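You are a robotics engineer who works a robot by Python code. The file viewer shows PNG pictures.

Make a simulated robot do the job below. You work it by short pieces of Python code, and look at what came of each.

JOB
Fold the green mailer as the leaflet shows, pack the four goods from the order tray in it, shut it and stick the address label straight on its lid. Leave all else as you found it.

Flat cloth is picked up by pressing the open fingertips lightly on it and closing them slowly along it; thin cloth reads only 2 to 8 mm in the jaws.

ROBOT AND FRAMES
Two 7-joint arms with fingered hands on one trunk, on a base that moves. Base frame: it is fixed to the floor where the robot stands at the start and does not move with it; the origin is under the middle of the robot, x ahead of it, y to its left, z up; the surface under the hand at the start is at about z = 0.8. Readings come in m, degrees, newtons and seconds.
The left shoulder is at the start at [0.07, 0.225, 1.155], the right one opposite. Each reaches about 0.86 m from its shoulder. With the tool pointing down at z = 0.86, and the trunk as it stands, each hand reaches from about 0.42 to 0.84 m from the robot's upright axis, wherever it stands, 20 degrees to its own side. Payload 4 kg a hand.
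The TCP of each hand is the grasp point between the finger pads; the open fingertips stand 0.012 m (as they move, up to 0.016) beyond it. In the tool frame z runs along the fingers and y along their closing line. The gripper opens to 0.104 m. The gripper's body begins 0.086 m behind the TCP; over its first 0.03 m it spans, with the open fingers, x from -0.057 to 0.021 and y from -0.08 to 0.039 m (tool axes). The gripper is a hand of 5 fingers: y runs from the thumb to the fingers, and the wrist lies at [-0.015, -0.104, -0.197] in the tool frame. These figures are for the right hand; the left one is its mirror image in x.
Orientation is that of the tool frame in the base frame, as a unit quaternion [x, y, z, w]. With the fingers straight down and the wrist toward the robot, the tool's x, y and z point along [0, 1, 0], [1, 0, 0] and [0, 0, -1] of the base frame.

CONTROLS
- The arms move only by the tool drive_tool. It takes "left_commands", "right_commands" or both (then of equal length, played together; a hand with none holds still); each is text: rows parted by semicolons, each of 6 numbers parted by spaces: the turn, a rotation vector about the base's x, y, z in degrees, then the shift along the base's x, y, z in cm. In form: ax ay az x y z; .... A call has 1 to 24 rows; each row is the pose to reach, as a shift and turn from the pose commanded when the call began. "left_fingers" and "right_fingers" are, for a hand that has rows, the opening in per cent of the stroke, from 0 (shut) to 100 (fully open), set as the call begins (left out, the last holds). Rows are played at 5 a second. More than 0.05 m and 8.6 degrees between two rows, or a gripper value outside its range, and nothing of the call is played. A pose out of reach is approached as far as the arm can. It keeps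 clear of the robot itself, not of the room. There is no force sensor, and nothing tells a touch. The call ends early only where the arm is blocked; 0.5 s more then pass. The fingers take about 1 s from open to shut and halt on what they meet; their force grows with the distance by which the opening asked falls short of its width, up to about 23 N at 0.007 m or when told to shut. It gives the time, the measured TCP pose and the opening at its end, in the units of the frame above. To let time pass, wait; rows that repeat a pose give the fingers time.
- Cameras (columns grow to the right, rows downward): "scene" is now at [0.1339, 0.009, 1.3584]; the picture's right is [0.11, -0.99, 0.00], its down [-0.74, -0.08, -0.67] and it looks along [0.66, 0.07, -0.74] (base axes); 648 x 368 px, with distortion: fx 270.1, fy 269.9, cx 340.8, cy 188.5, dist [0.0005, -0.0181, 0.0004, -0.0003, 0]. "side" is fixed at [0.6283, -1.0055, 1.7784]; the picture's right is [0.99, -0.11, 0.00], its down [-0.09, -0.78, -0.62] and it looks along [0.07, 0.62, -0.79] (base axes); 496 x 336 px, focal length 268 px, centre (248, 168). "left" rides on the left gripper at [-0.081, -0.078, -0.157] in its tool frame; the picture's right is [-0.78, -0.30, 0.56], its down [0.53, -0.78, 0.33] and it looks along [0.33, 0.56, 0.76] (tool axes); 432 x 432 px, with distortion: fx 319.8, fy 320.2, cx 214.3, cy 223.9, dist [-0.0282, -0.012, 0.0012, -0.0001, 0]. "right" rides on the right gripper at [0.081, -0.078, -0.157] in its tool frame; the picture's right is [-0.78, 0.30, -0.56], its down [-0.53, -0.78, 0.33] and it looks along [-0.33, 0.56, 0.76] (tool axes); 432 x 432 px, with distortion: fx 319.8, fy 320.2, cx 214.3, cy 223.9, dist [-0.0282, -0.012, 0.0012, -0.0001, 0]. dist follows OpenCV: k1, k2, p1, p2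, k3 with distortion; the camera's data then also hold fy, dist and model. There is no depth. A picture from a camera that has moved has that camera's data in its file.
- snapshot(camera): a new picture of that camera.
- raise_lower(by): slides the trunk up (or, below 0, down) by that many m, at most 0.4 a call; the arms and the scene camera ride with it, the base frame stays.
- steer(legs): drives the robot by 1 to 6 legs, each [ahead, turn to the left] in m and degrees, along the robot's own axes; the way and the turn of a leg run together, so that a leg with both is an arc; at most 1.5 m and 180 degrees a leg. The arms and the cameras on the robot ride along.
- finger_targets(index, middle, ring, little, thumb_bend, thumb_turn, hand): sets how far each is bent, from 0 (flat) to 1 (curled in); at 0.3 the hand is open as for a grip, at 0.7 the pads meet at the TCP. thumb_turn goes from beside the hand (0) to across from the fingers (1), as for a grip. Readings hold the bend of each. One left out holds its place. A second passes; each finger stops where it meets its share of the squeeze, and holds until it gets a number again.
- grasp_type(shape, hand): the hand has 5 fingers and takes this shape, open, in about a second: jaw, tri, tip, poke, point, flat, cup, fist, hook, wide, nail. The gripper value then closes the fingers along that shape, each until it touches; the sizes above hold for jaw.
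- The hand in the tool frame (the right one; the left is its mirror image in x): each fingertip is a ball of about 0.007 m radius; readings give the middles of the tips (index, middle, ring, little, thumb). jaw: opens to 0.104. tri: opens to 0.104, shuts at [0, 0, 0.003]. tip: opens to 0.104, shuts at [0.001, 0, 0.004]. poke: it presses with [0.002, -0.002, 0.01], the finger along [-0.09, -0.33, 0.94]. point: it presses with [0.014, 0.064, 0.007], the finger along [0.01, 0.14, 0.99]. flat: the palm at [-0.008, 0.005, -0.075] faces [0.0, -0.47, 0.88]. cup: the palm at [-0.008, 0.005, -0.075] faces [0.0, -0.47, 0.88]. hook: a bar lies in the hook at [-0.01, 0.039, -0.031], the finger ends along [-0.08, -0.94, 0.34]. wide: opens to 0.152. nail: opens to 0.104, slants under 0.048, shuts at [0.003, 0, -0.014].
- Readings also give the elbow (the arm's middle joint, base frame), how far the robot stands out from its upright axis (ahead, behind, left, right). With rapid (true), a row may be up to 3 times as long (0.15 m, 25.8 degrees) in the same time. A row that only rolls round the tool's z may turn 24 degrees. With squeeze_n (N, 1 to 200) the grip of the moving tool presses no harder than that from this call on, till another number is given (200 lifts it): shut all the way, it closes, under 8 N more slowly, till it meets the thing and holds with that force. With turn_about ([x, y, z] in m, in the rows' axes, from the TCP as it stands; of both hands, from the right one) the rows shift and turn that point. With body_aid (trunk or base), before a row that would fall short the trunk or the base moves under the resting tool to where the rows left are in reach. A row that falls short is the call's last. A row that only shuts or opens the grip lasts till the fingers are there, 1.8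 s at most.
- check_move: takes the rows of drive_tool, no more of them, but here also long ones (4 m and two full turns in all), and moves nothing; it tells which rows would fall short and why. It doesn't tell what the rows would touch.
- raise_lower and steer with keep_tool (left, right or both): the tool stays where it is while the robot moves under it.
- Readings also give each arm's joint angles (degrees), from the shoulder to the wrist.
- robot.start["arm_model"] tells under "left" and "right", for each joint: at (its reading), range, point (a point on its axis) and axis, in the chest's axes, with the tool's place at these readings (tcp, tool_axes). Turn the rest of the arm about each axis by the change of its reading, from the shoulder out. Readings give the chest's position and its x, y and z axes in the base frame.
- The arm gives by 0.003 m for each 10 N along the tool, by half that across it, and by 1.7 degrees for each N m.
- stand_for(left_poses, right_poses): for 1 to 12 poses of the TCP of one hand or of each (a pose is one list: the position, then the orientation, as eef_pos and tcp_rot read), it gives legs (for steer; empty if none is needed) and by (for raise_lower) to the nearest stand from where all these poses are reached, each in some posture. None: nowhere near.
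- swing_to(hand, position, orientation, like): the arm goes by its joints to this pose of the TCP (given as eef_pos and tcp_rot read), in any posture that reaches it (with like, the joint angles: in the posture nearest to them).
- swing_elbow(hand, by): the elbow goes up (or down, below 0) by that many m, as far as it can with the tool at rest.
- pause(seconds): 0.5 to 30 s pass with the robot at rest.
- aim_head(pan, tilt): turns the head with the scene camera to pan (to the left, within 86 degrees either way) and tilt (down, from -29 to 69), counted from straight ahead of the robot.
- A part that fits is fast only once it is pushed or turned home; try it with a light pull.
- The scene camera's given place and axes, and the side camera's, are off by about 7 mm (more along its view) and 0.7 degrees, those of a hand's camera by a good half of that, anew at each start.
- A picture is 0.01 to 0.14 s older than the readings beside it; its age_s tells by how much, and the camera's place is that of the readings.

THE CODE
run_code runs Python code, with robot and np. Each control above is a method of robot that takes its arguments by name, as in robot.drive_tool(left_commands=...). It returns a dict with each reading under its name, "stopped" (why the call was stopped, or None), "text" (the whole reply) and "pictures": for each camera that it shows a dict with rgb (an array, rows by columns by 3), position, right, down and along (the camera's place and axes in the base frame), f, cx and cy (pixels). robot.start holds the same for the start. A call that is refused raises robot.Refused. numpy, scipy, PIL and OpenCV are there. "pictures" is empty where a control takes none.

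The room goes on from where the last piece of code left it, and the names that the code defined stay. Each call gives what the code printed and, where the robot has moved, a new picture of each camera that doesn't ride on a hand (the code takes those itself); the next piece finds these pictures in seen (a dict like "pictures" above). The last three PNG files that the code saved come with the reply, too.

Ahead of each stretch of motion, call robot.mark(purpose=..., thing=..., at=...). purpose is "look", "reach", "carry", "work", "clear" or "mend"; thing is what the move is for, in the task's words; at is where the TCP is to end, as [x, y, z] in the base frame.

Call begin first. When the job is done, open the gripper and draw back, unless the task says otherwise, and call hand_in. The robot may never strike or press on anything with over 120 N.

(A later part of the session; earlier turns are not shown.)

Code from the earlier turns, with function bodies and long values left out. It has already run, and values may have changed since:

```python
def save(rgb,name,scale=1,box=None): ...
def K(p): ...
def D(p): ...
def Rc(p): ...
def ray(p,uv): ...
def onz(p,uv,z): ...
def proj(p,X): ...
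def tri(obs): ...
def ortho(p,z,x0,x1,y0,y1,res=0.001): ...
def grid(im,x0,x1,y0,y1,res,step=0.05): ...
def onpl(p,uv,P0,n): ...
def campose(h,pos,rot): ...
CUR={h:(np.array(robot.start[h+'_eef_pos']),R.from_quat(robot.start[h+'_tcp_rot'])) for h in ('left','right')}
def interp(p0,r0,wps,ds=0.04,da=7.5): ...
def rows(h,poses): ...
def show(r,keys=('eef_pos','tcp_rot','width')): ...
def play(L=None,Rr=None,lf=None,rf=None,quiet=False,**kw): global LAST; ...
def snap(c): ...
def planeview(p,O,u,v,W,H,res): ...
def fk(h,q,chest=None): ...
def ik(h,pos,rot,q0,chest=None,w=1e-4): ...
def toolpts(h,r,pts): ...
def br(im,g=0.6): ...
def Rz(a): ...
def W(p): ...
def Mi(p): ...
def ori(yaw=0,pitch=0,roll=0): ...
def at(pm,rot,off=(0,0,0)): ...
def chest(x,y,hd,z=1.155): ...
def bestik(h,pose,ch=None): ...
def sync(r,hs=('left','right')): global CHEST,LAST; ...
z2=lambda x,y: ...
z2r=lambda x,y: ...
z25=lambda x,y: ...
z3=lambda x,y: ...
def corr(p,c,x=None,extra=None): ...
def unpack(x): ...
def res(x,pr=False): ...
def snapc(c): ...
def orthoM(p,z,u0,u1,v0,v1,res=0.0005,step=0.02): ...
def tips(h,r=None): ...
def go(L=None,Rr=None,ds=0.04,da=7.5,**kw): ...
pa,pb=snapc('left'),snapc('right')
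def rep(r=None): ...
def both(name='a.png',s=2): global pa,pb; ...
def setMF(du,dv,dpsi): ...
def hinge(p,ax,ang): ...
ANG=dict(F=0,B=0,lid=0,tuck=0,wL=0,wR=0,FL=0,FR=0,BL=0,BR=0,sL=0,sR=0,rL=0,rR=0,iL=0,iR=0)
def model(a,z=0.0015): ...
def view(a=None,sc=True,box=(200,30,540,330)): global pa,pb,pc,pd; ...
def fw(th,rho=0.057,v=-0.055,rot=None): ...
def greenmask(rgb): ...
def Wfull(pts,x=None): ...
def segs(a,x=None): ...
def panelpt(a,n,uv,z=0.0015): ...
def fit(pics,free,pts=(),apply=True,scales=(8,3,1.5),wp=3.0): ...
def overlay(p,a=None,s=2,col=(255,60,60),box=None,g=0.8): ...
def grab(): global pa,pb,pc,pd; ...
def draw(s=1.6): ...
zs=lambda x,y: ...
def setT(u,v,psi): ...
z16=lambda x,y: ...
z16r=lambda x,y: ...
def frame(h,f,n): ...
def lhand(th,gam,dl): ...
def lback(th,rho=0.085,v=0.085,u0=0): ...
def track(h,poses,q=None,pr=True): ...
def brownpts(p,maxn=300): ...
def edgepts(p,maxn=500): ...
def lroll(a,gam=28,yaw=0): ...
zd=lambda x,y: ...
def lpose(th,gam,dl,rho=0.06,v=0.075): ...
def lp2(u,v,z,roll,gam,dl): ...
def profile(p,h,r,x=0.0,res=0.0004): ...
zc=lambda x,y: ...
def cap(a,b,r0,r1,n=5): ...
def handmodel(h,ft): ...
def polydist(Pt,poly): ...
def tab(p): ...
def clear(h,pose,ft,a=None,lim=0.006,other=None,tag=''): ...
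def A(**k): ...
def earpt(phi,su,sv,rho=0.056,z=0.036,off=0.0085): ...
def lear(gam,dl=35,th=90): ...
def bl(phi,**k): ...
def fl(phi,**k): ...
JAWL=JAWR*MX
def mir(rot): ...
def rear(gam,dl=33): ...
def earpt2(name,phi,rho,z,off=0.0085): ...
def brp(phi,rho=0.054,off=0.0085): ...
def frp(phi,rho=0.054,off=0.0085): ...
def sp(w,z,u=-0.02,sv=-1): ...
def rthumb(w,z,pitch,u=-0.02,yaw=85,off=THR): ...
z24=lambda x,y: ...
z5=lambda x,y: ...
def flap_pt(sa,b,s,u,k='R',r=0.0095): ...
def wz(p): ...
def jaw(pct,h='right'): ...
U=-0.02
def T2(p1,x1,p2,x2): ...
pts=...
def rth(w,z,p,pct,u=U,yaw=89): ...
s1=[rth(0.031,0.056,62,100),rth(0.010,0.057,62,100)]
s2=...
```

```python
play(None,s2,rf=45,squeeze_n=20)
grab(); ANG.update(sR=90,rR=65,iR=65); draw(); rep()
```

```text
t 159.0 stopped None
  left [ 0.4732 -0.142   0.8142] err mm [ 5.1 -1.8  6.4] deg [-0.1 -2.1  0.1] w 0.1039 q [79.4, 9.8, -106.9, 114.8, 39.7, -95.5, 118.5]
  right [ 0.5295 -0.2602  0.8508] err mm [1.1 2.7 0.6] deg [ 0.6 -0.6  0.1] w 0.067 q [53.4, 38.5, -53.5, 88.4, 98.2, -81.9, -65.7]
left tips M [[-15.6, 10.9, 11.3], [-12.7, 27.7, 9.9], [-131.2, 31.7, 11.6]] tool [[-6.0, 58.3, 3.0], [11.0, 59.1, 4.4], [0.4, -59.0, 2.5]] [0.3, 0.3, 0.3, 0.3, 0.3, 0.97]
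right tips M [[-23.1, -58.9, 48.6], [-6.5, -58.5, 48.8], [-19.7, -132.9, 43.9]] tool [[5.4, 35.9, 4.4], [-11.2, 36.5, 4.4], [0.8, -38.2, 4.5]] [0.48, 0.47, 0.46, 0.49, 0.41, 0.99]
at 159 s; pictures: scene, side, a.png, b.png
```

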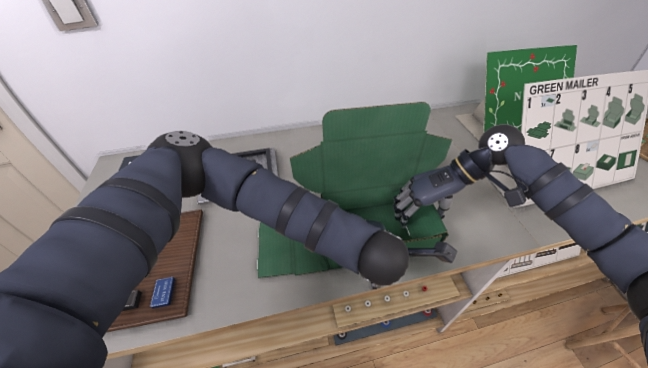

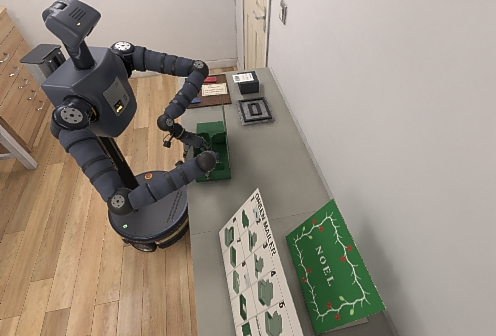

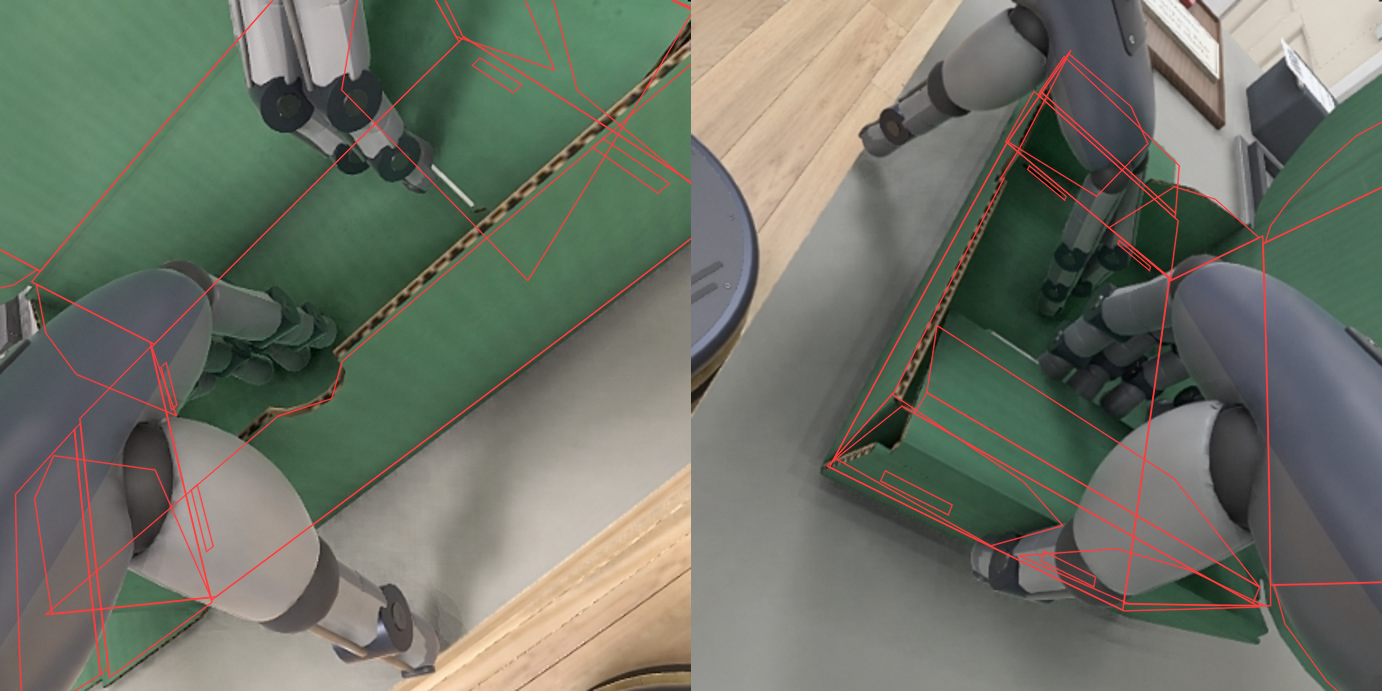

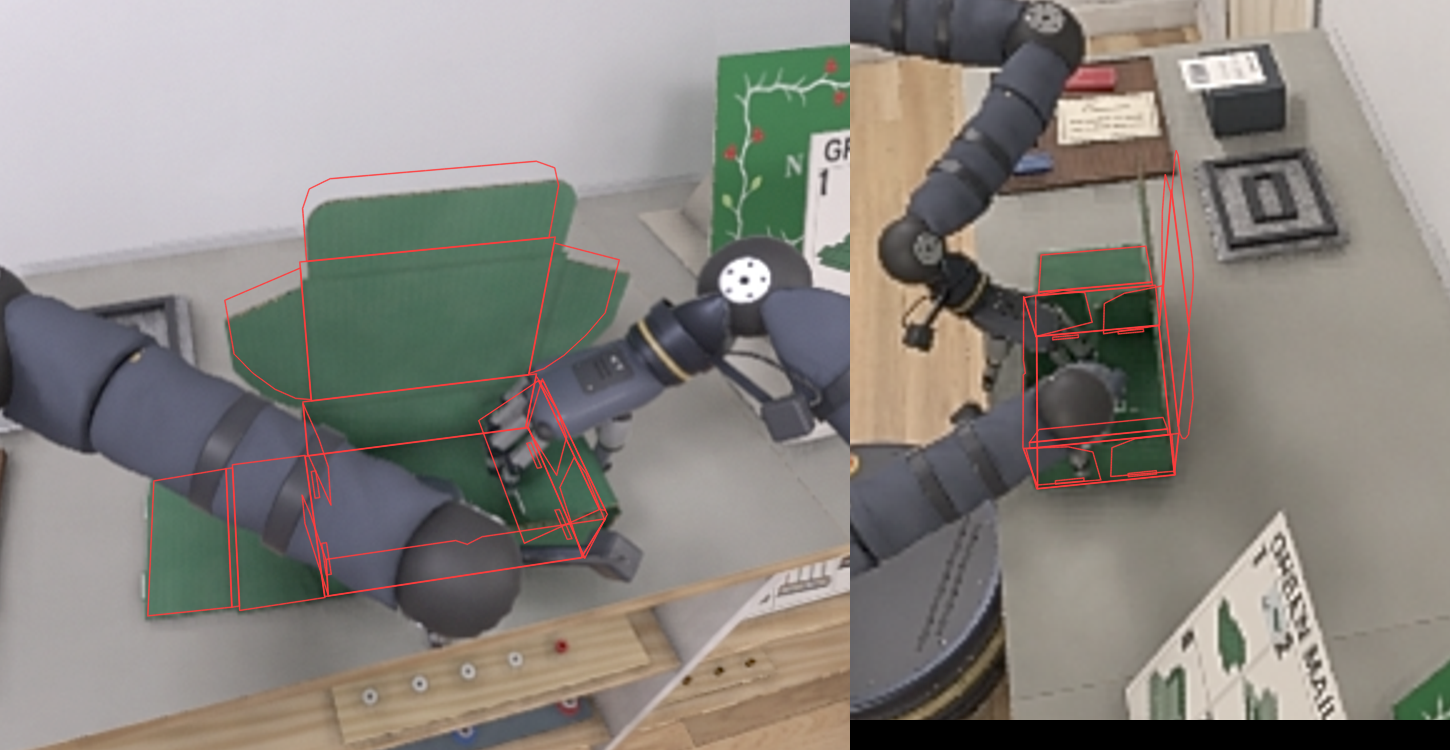

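```python
save(pb['rgb'],'r.png',4,(50,170,380,432)); save(pa['rgb'],'l.png',4,(130,0,432,230)); print(np.round(tips('right')*1000,1))
```

```text
[[ -23.1  -58.9   48.6]
 [  -6.5  -58.5   48.8]
 [   9.5  -57.7   52.9]
 [  24.5  -58.5   65.4]
 [ -19.7 -132.9   43.9]]
at 159 s; pictures: r.png, l.png
```

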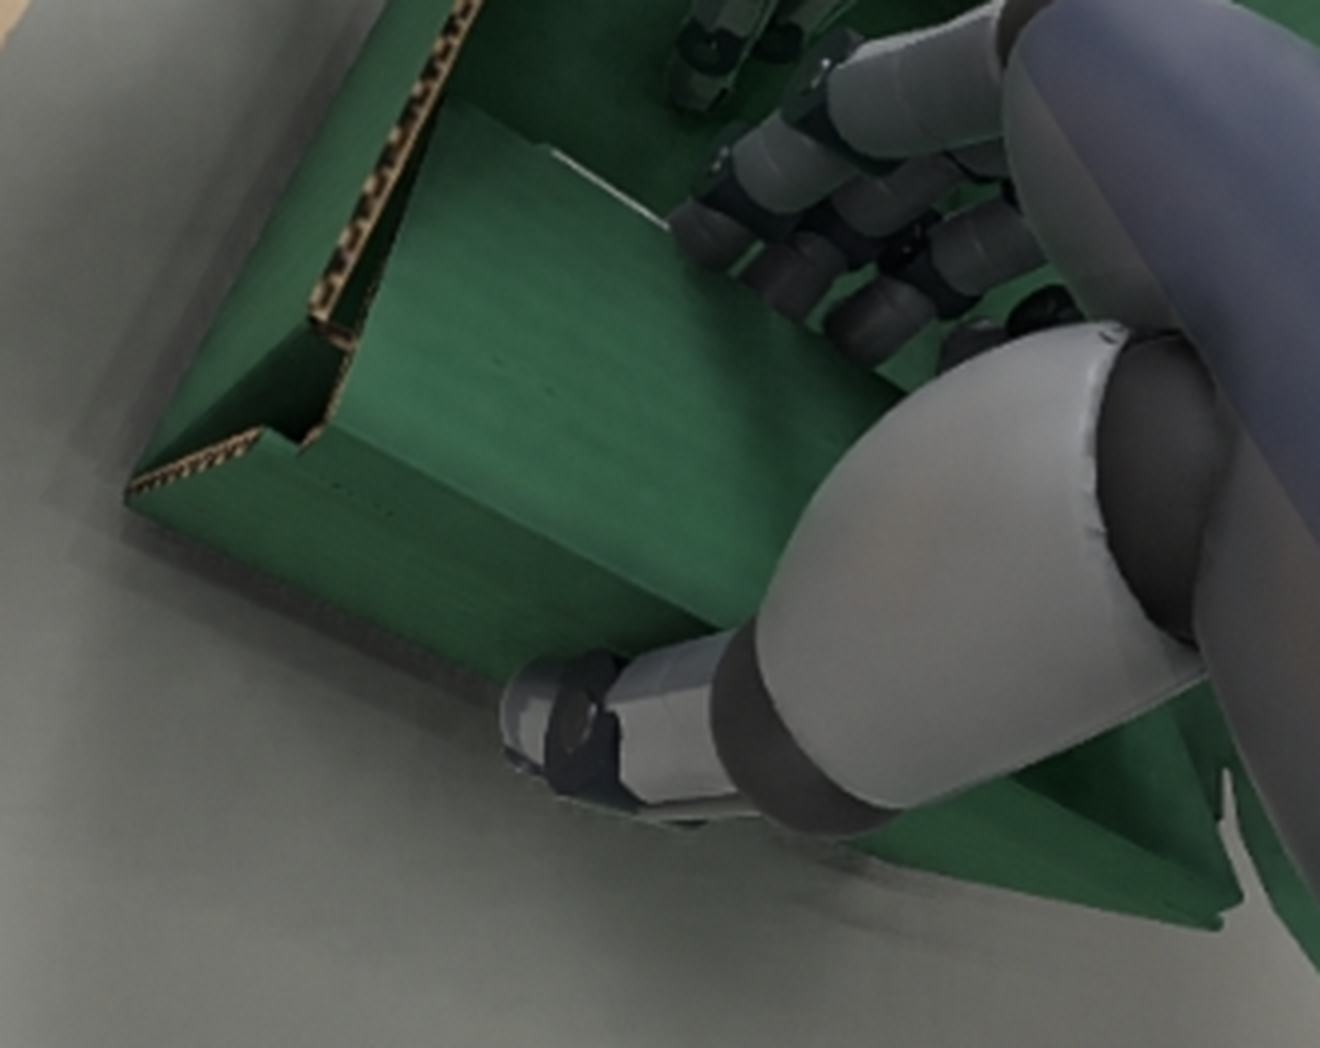

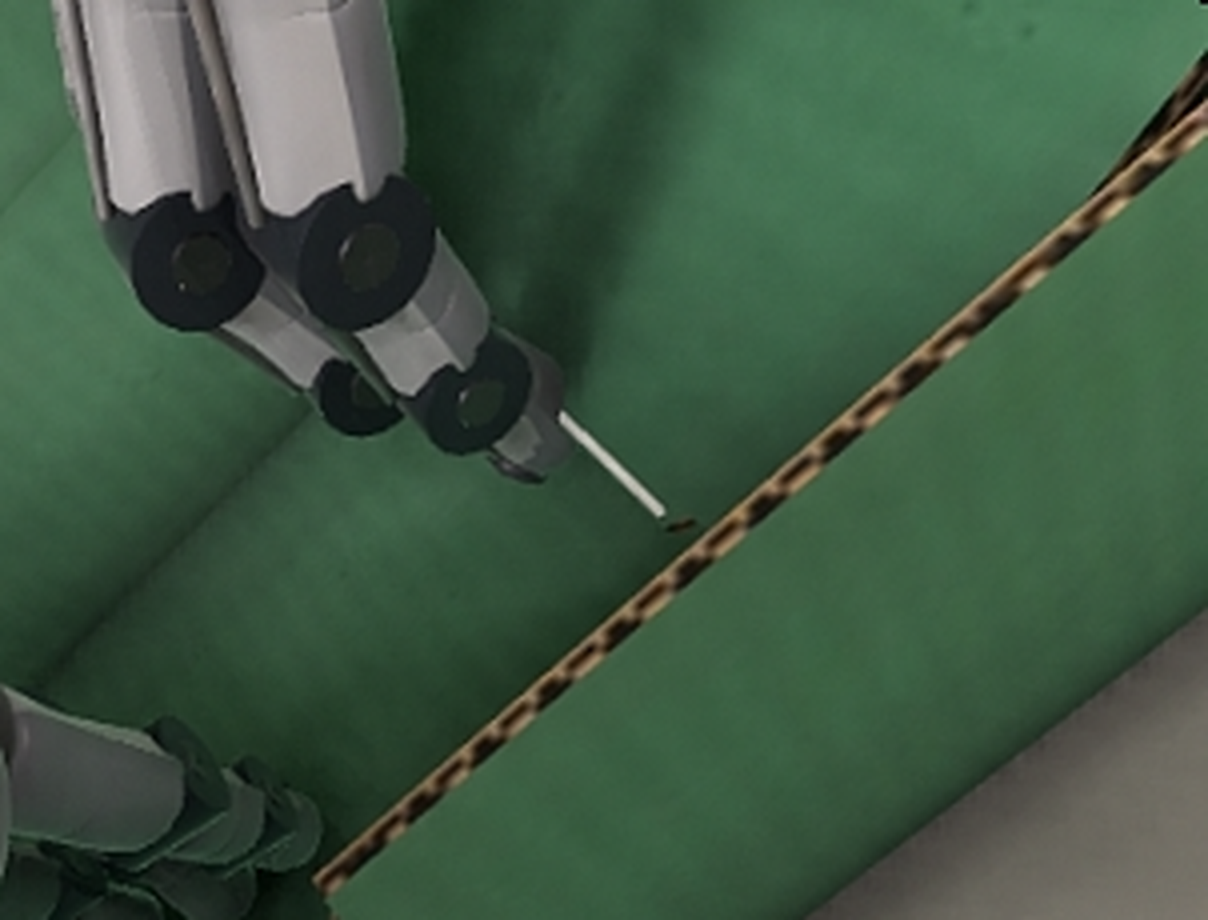

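```python
zr=lambda x,y:(50+x/4-.5,170+y/4-.5); zl=lambda x,y:(130+x/4-.5,y/4-.5)
X,e=T2(pa,zl(662,515),pb,zr(552,150)); print('tab',np.round(Mi(X)*1000,1),e)
def onu(p,px,u):
    o,d=ray(p,px); o=Mi(o); d=Mi(o*0+W(o)+d)-o; return o+d*(u-o[0])/d[0]
for nm,px,u in(('wall top front',(262,430),-0.078),('rim1',(299,450),-0.074),('rim2',(328,423),-0.074),('base',(125,502),-0.078),('wall top back',(1220,928),0.078),('rim2 back',(1242,900),0.074),('Fcorner',(312,315),-0.079)):
    print(nm,wz(onu(pb,zr(*px),u)))
pts=[(pb,'sR',(-0.078,-0.192,0),zr(262,430)),(pb,'sR',(-0.074,-0.192,0),zr(299,450)),(pb,'iR',(-0.074,-0.1985,0),zr(328,423)),(pb,'sR',(0.078,-0.192,0),zr(1220,928)),(pb,'iR',(0.074,-0.1985,0),zr(1242,900)),(pb,'base',(-0.078,-0.119,0.001),zr(125,502)),
(pb,'iR',(-0.052,-0.272,0),zr(552,150)),(pa,'iR',(-0.052,-0.272,0),zl(662,515)),(pb,'F',(-0.15,-0.1155,0),zr(312,315))]
d=fit([pa,pb,pc],['u','v','psi','F','B','sR','rR','iR'],pts,apply=True,wp=4)
draw(); print(np.round(tips('right')*1000,1)); print('tip',wz(panelpt(ANG,'iR',(0,-0.2695))))
```

```text
tab [-53.4 -60.   51.7] [array([2.4, 1.1]), array([ 1.9, -0.3])]
wall top front [ 9.3 66.2]
rim1 [10.4 68.9]
rim2 [ 9.  75.6]
base [ 1.6 -4. ]
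wall top back [12.8 74.9]
rim2 back [10.1 81.2]
Fcorner [-5.  67.5]
{'u': -1.7, 'v': -1.5, 'psi': 0.2, 'F': 89.5, 'B': 89.6, 'sR': 82.5, 'rR': 9.9, 'iR': 110.5}
  resid iR (-0.074, -0.1985, 0) [ 2.1 -2.6]
  resid iR (-0.052, -0.272, 0) [ 2.7 -0.2]
  resid iR (-0.052, -0.272, 0) [ 3.2 -3.1]
box in table frame [-50.5  -0.6] -4.5
[[ -21.6  -57.3   48.6]
 [  -5.   -57.    48.8]
 [  11.   -56.2   52.9]
 [  26.   -57.1   65.4]
 [ -18.4 -131.3   43.9]]
tip [-56.1  53.2]
at 159 s; pictures: a.png, b.png
```

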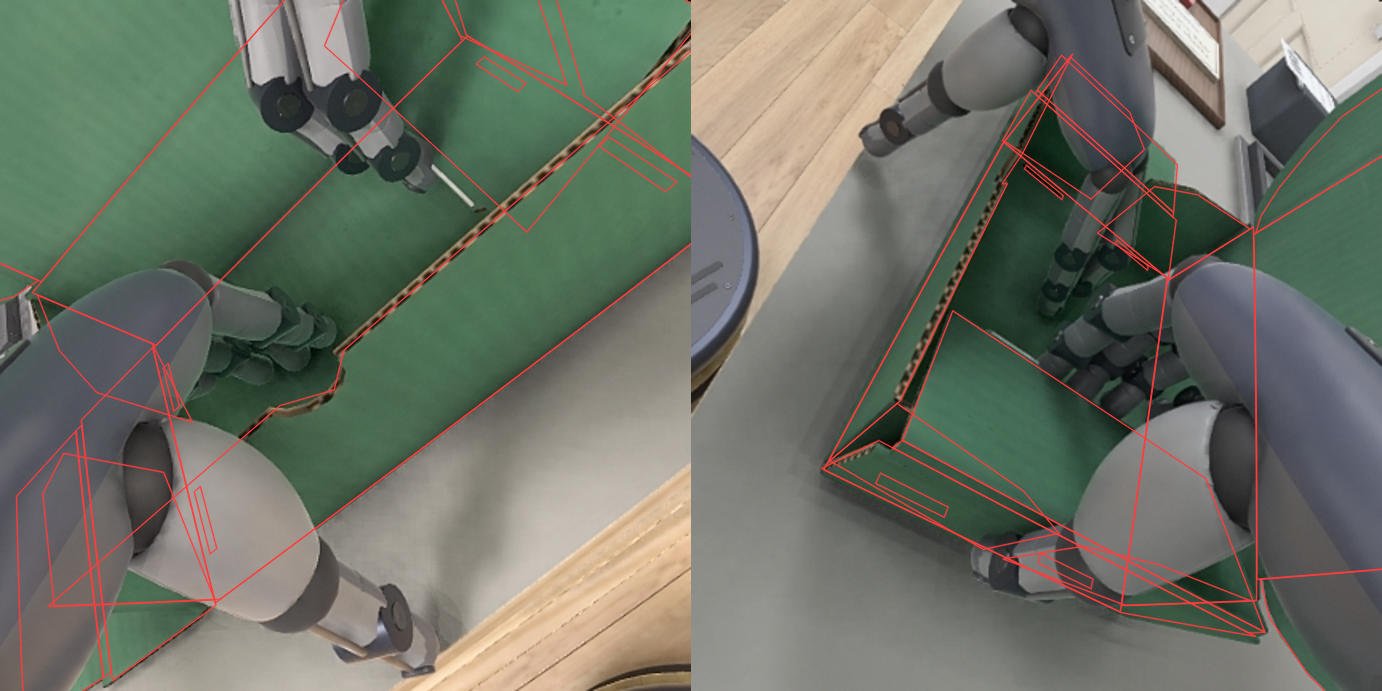

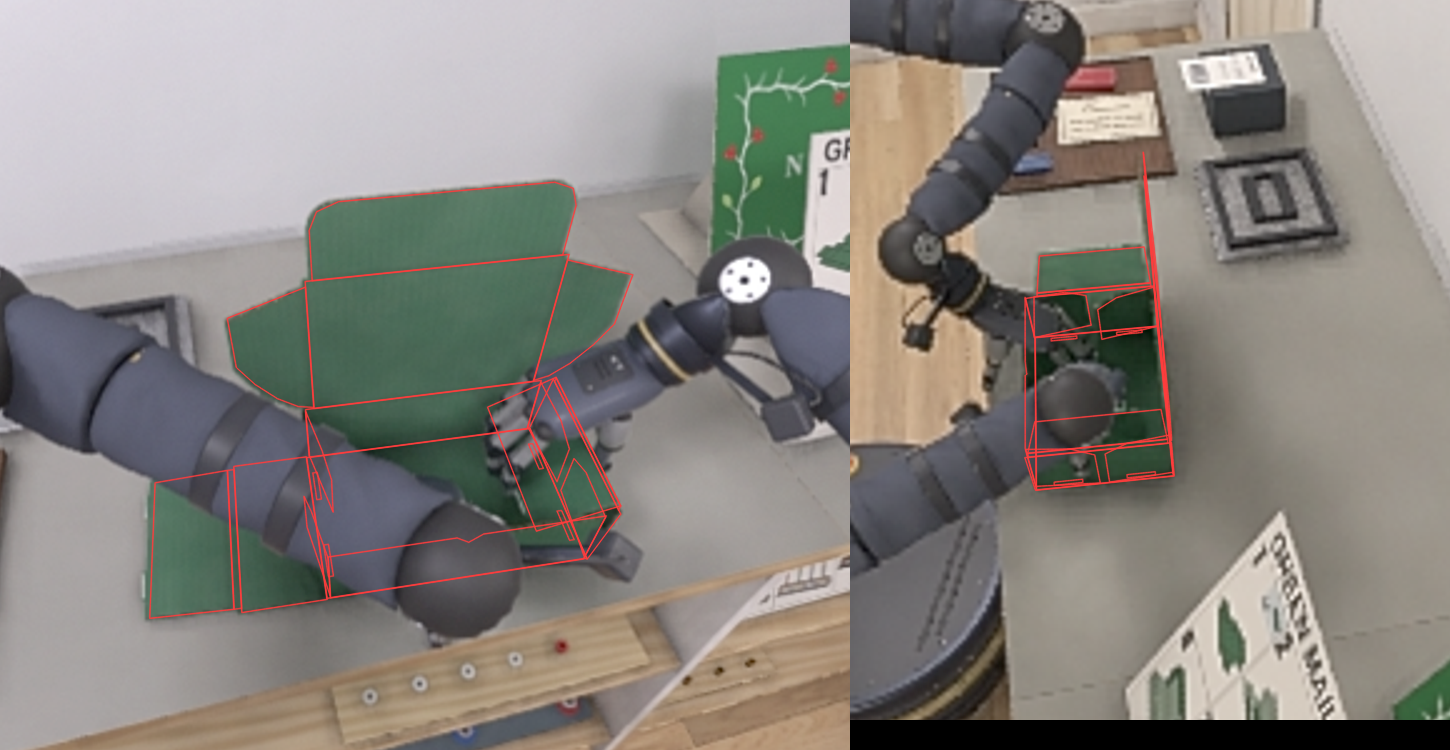

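```python
s3=[rth(0.011,0.05,6,62),rth(0.011,0.053,12,82),rth(0.010,0.055,19,97),rth(0.010,0.056,27,100),rth(0.010,0.057,35,100),rth(0.010,0.057,43,100),rth(0.010,0.057,50,100)]
for P,pc_ in ((s3[1],82),(s3[2],97),(s3[3],100),(s3[4],100),(s3[5],100),(s3[6],100)):
    clear('right',P,jaw(pc_),A(sR=90,rR=3,iR=70),other=(CUR['left'],JAWL),tag=str(pc_))
```

```text
82 FR/th 2; FR/thT 0; sR/th 3; sR/thT 1; rR/th 5; iR/idx 3; iR/lit 1; iR/th 5; HANDS idx/palm 29
97 FR/th 1; FR/thT -1; sR/th 2; sR/thT 0; rR/th 3; iR/th 4; HANDS idxT/palm 17
100 FR/th 3; FR/thT -1; sR/th 3; sR/thT 0; rR/th 4; HANDS idxT/palm 24
100 FR/th 5; FR/thT -1; sR/th 5; sR/thT 0; rR/th 6
100 FR/thT -1; sR/thT 0
100 FR/thT -1; sR/thT 0
at 159 s; pictures: none, as the robot has not moved
```

```python
robot.mark(purpose='mend',thing='green mailer: right inner flap',at=[float(x) for x in s3[-1][0]])
play(None,s3,rf=100)
grab(); ANG.update(sR=90,rR=3,iR=70); draw(); rep(); save(pb['rgb'],'r.png',2.4)
```

```text
t 161.1 stopped None
  left [ 0.4729 -0.141   0.8144] err mm [ 4.8 -0.8  6.6] deg [-0.1 -2.   0.2] w 0.1039 q [79.3, 9.7, -106.9, 114.9, 39.7, -95.6, 118.7]
  right [ 0.5272 -0.258   0.9034] err mm [ 0.2  0.9 -0.1] deg [ 0.2 -0.   0. ] w 0.099 q [40.6, 34.2, -35.1, 69.5, 133.5, -89.9, -87.1]
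left tips M [[-14.2, 13.6, 11.4], [-11.3, 30.4, 10.0], [-129.8, 34.5, 11.9]] tool [[-6.0, 58.3, 3.0], [11.0, 59.1, 4.4], [0.4, -59.0, 2.5]] [0.3, 0.3, 0.3, 0.3, 0.3, 0.97]
right tips M [[-24.3, -51.6, 146.3], [-8.0, -49.6, 147.1], [-19.7, -129.5, 56.0]] tool [[5.7, 58.3, 2.9], [-10.5, 60.3, 4.1], [-0.1, -60.9, 1.0]] [0.32, 0.3, 0.3, 0.31, 0.16, 0.98]
at 161 s; pictures: scene, side, a.png, b.png, r.png
```

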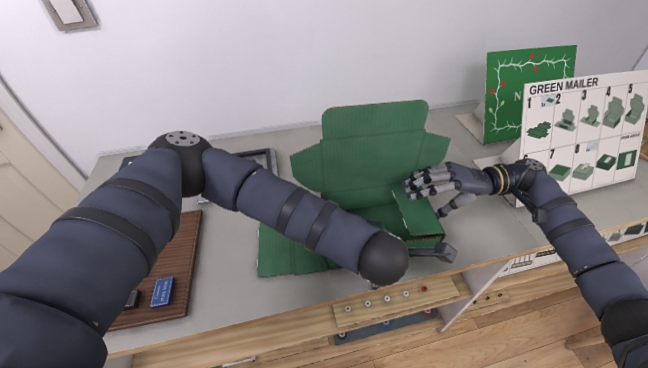

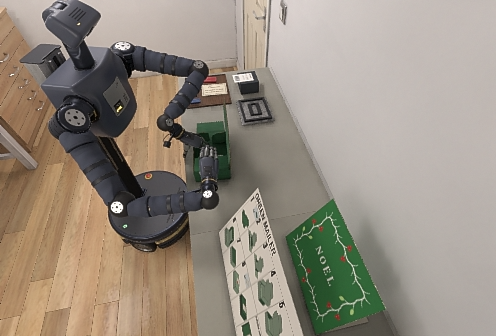

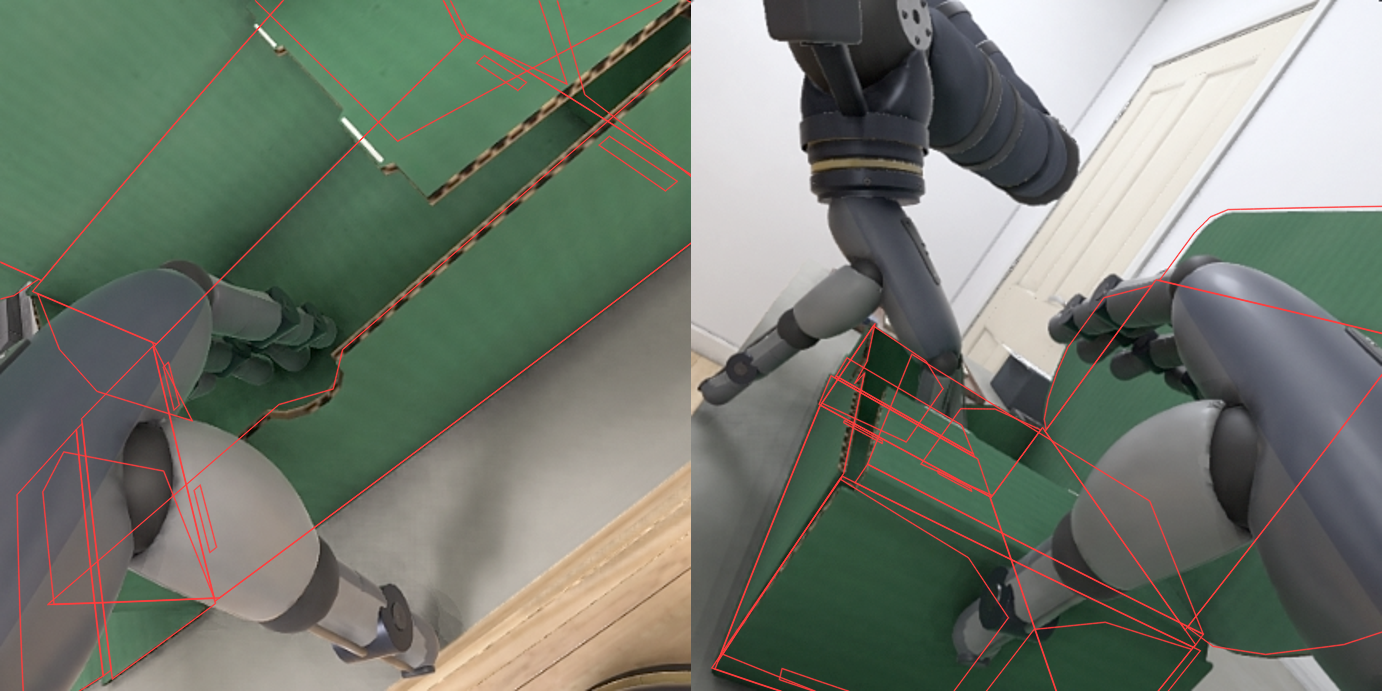

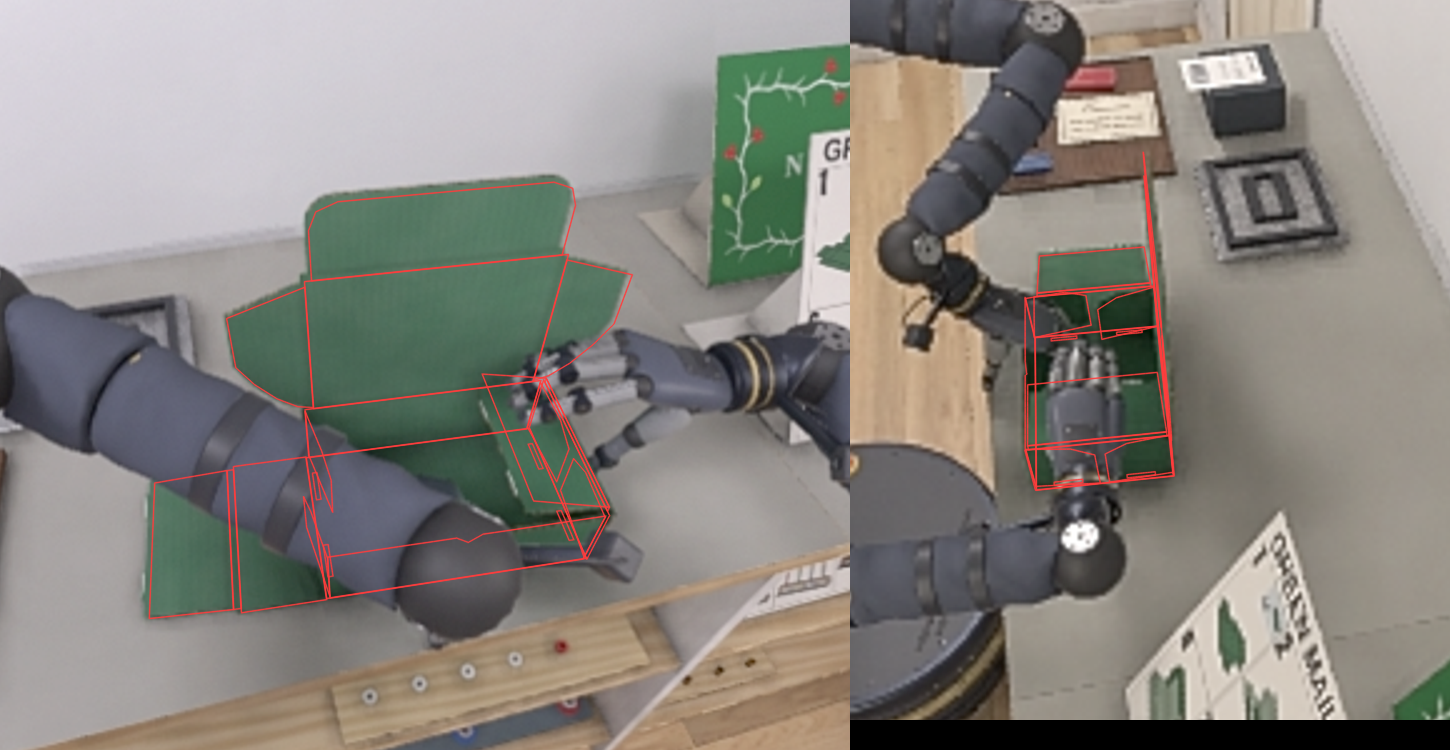

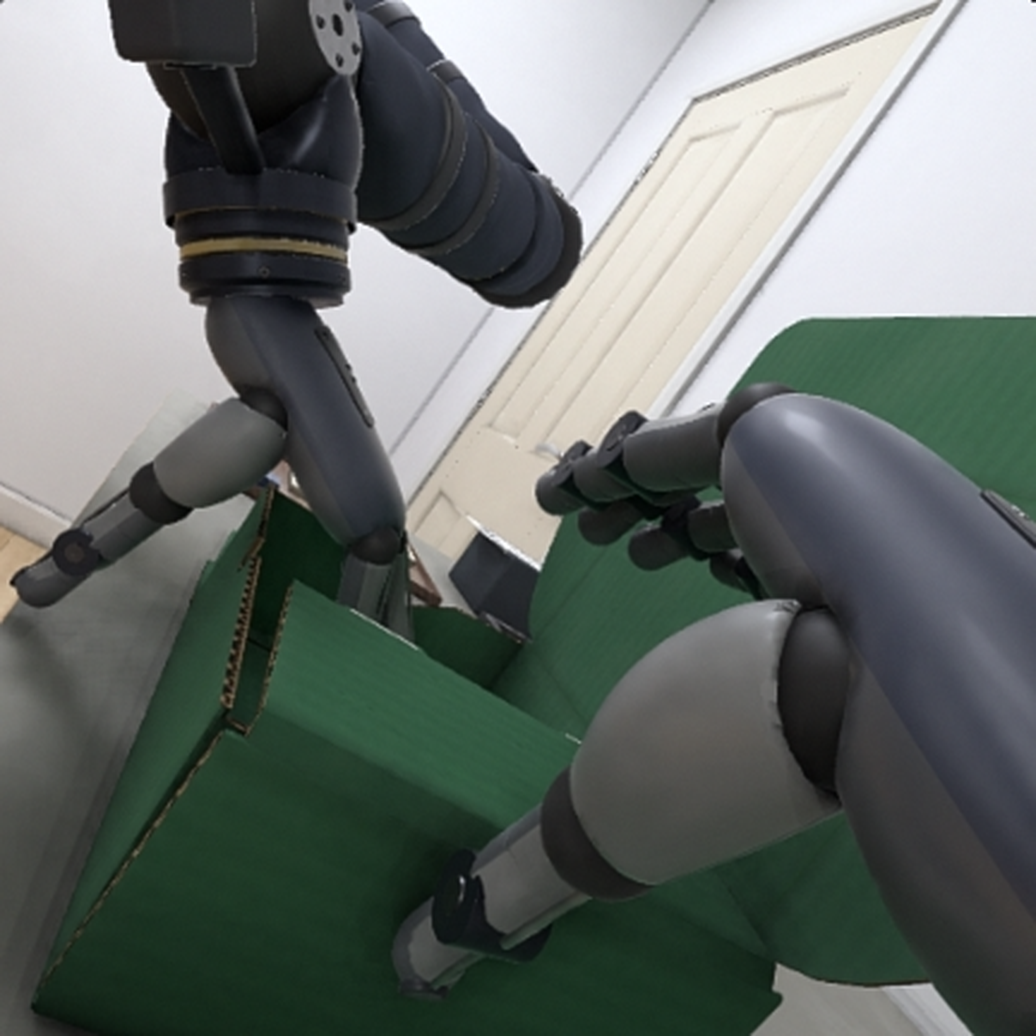

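```python
s4=[rth(0.011,0.057,48,75),rth(0.010,0.058,46,50),rth(0.009,0.058,42,32),rth(0.008,0.058,35,30),rth(0.007,0.058,28,30),rth(0.007,0.058,21,30),rth(0.007,0.057,14,30),rth(0.007,0.056,7,30),rth(0.007,0.054,1,30)]
robot.mark(purpose='work',thing='green mailer: right inner flap',at=[float(x) for x in s4[-1][0]])
play(None,s4,rf=30,squeeze_n=23)
grab(); ANG.update(sR=90,rR=30,iR=100); draw(); rep(); save(pb['rgb'],'r.png',4,(50,170,380,432))
```

```text
t 163.6 stopped None
  left [ 0.47   -0.1397  0.8154] err mm [1.9 0.5 7.6] deg [-0.2 -1.7  0.2] w 0.1039 q [79.1, 9.8, -107.0, 114.6, 39.7, -95.1, 118.4]
  right [ 0.527  -0.265   0.8789] err mm [-0.   4.  21.8] deg [ 2.3 -0.5 -0.1] w 0.0667 q [56.2, 39.3, -53.3, 89.0, 100.0, -83.9, -64.0]
left tips M [[-17.1, 14.9, 12.1], [-12.4, 30.1, 10.9], [-132.6, 35.9, 13.2]] tool [[-6.0, 58.3, 3.0], [9.6, 61.0, 4.2], [0.4, -59.0, 2.5]] [0.3, 0.29, 0.3, 0.3, 0.3, 0.97]
right tips M [[-25.6, -71.5, 78.7], [-8.5, -70.9, 79.0], [-20.6, -147.6, 71.9]] tool [[6.6, 26.5, 1.7], [-10.5, 27.5, 1.6], [0.2, -49.7, 4.1]] [0.57, 0.56, 0.58, 0.59, 0.35, 0.99]
at 164 s; pictures: scene, side, a.png, b.png, r.png
```

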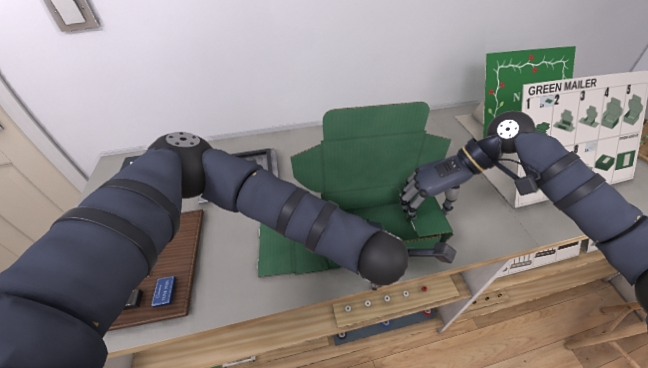

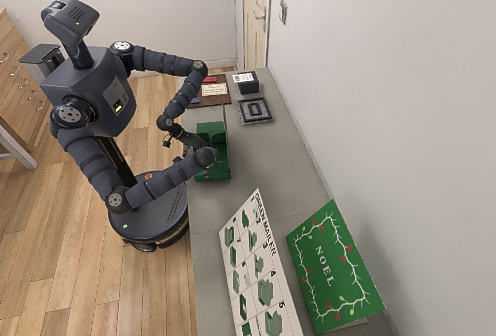

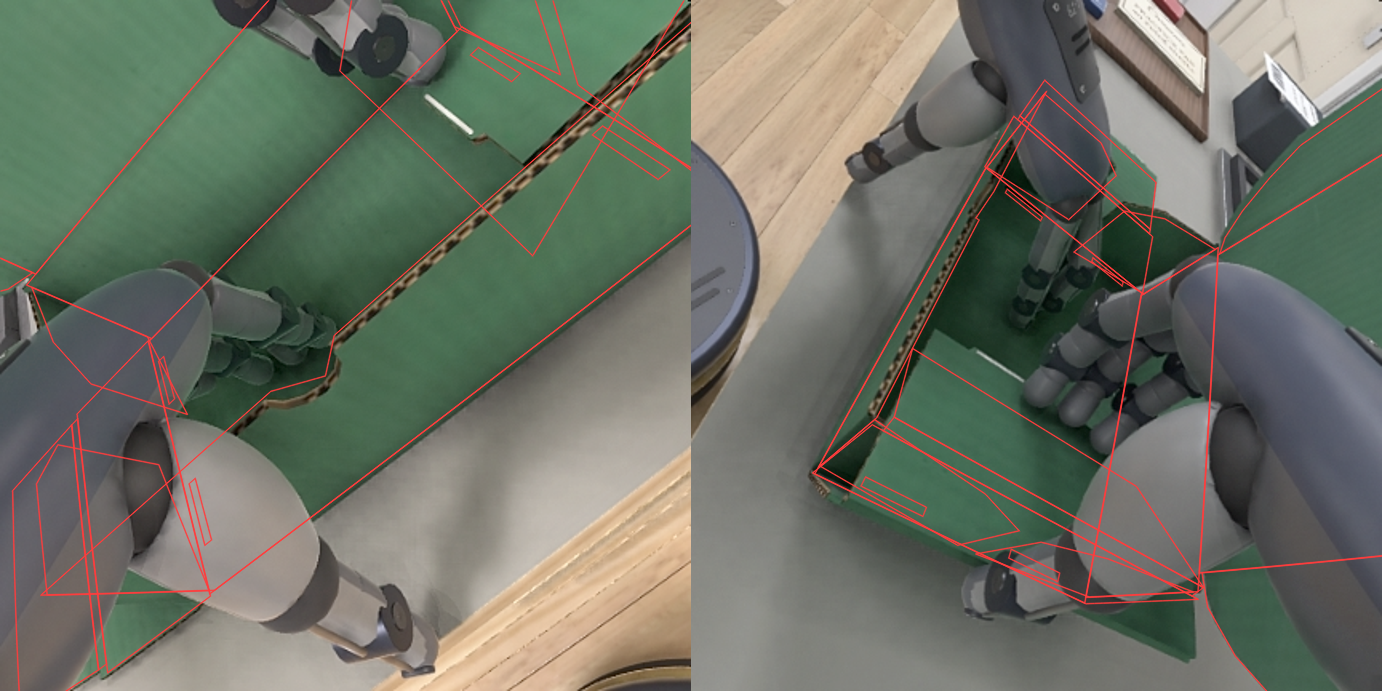

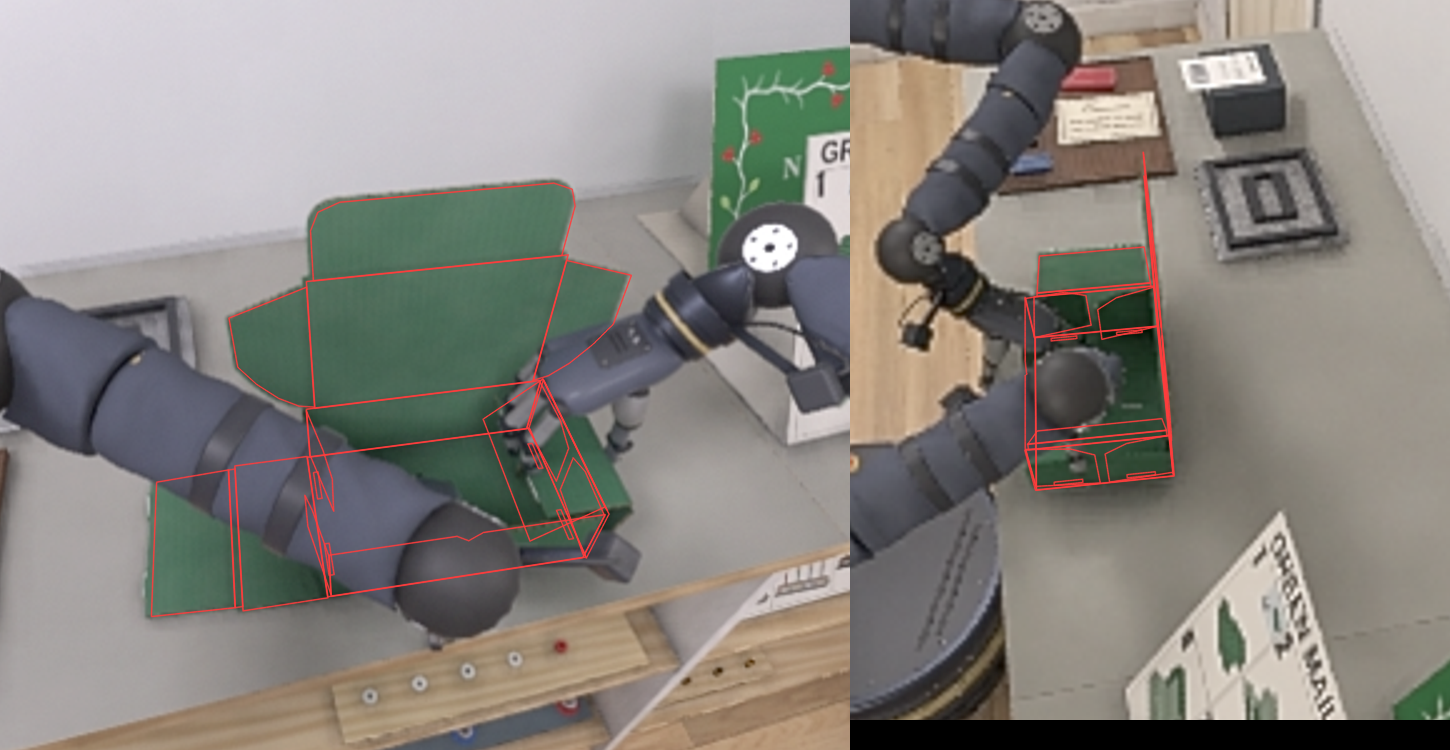

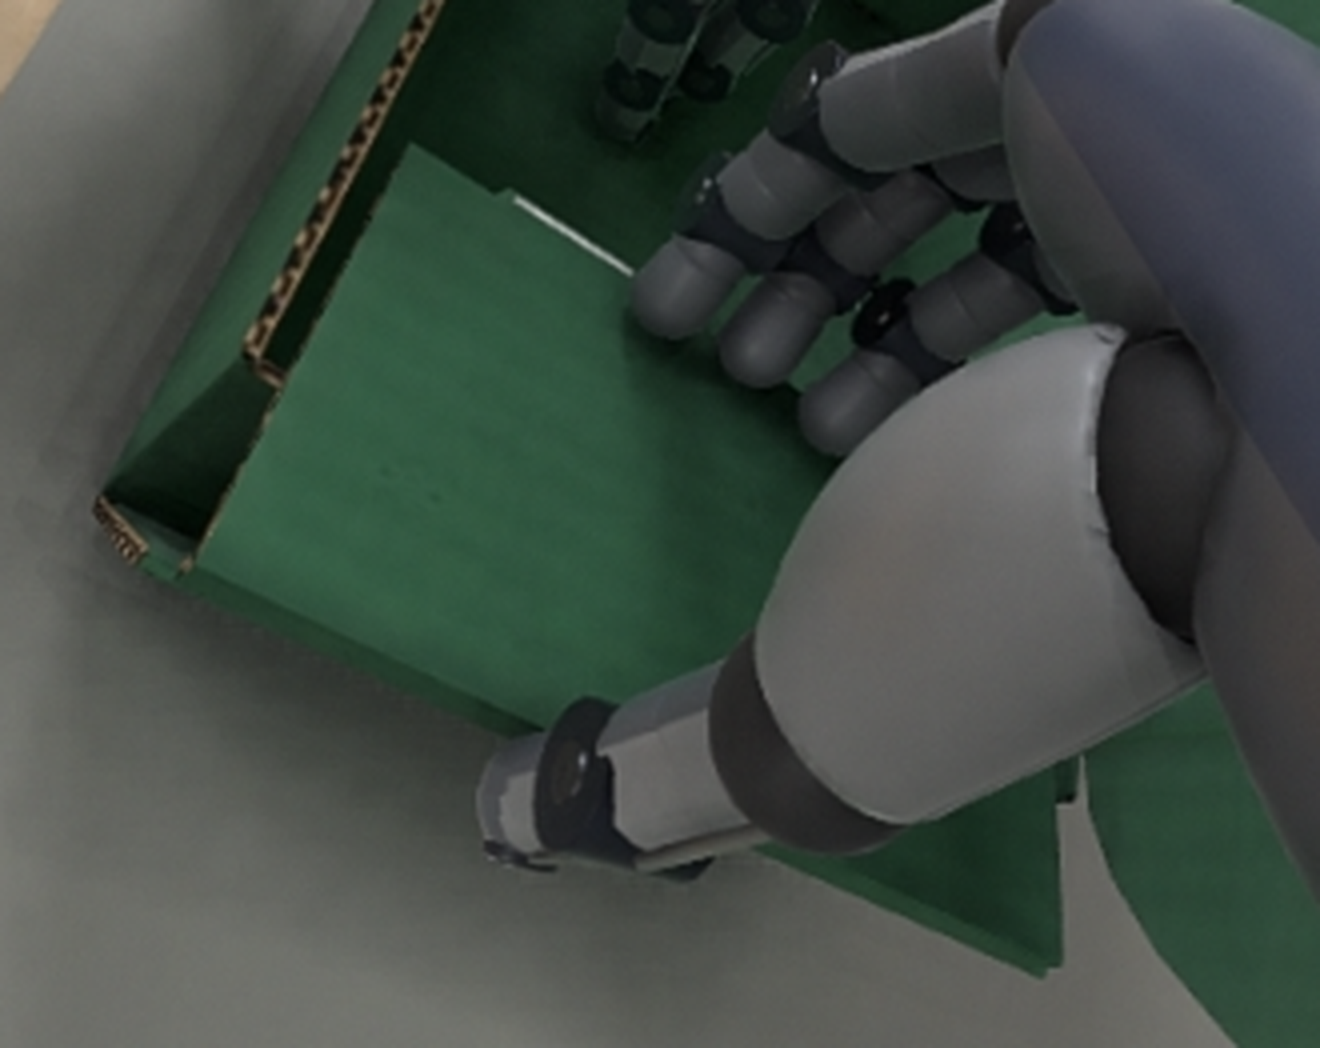

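```python
s5=[rth(0.008,0.066,8,30),rth(0.008,0.068,16,30),rth(0.008,0.066,24,30),rth(0.008,0.063,32,30),rth(0.008,0.061,38,30)]
robot.mark(purpose='mend',thing='green mailer: right inner flap',at=[float(x) for x in s5[-1][0]])
play(None,s5)
grab(); ANG.update(sR=90,rR=10,iR=80); draw(); rep(); save(pb['rgb'],'r.png',2.4)
```

```text
t 165.1 stopped None
  left [ 0.4721 -0.1413  0.8141] err mm [ 4.  -1.1  6.3] deg [-0.1 -1.9  0.2] w 0.1038 q [79.3, 9.8, -106.9, 114.8, 39.7, -95.4, 118.5]
  right [ 0.5271 -0.2763  0.8805] err mm [0.1 0.3 3. ] deg [ 0.1 -0.5  0.1] w 0.0143 q [43.5, 37.1, -39.0, 71.5, 125.9, -88.7, -86.5]
left tips M [[-15.0, 13.4, 11.0], [-12.2, 30.1, 10.2], [-130.6, 34.2, 11.7]] tool [[-6.0, 58.3, 3.0], [11.0, 59.0, 3.8], [0.4, -59.0, 2.5]] [0.3, 0.3, 0.3, 0.3, 0.3, 0.97]
right tips M [[-25.0, -105.3, 79.7], [-8.5, -102.2, 83.0], [-19.5, -127.5, 63.7]] tool [[5.4, 2.8, 3.1], [-11.0, 7.4, 2.7], [-0.3, -24.5, 2.1]] [0.71, 0.7, 0.71, 0.71, 0.58, 1.0]
at 165 s; pictures: scene, side, a.png, b.png, r.png
```

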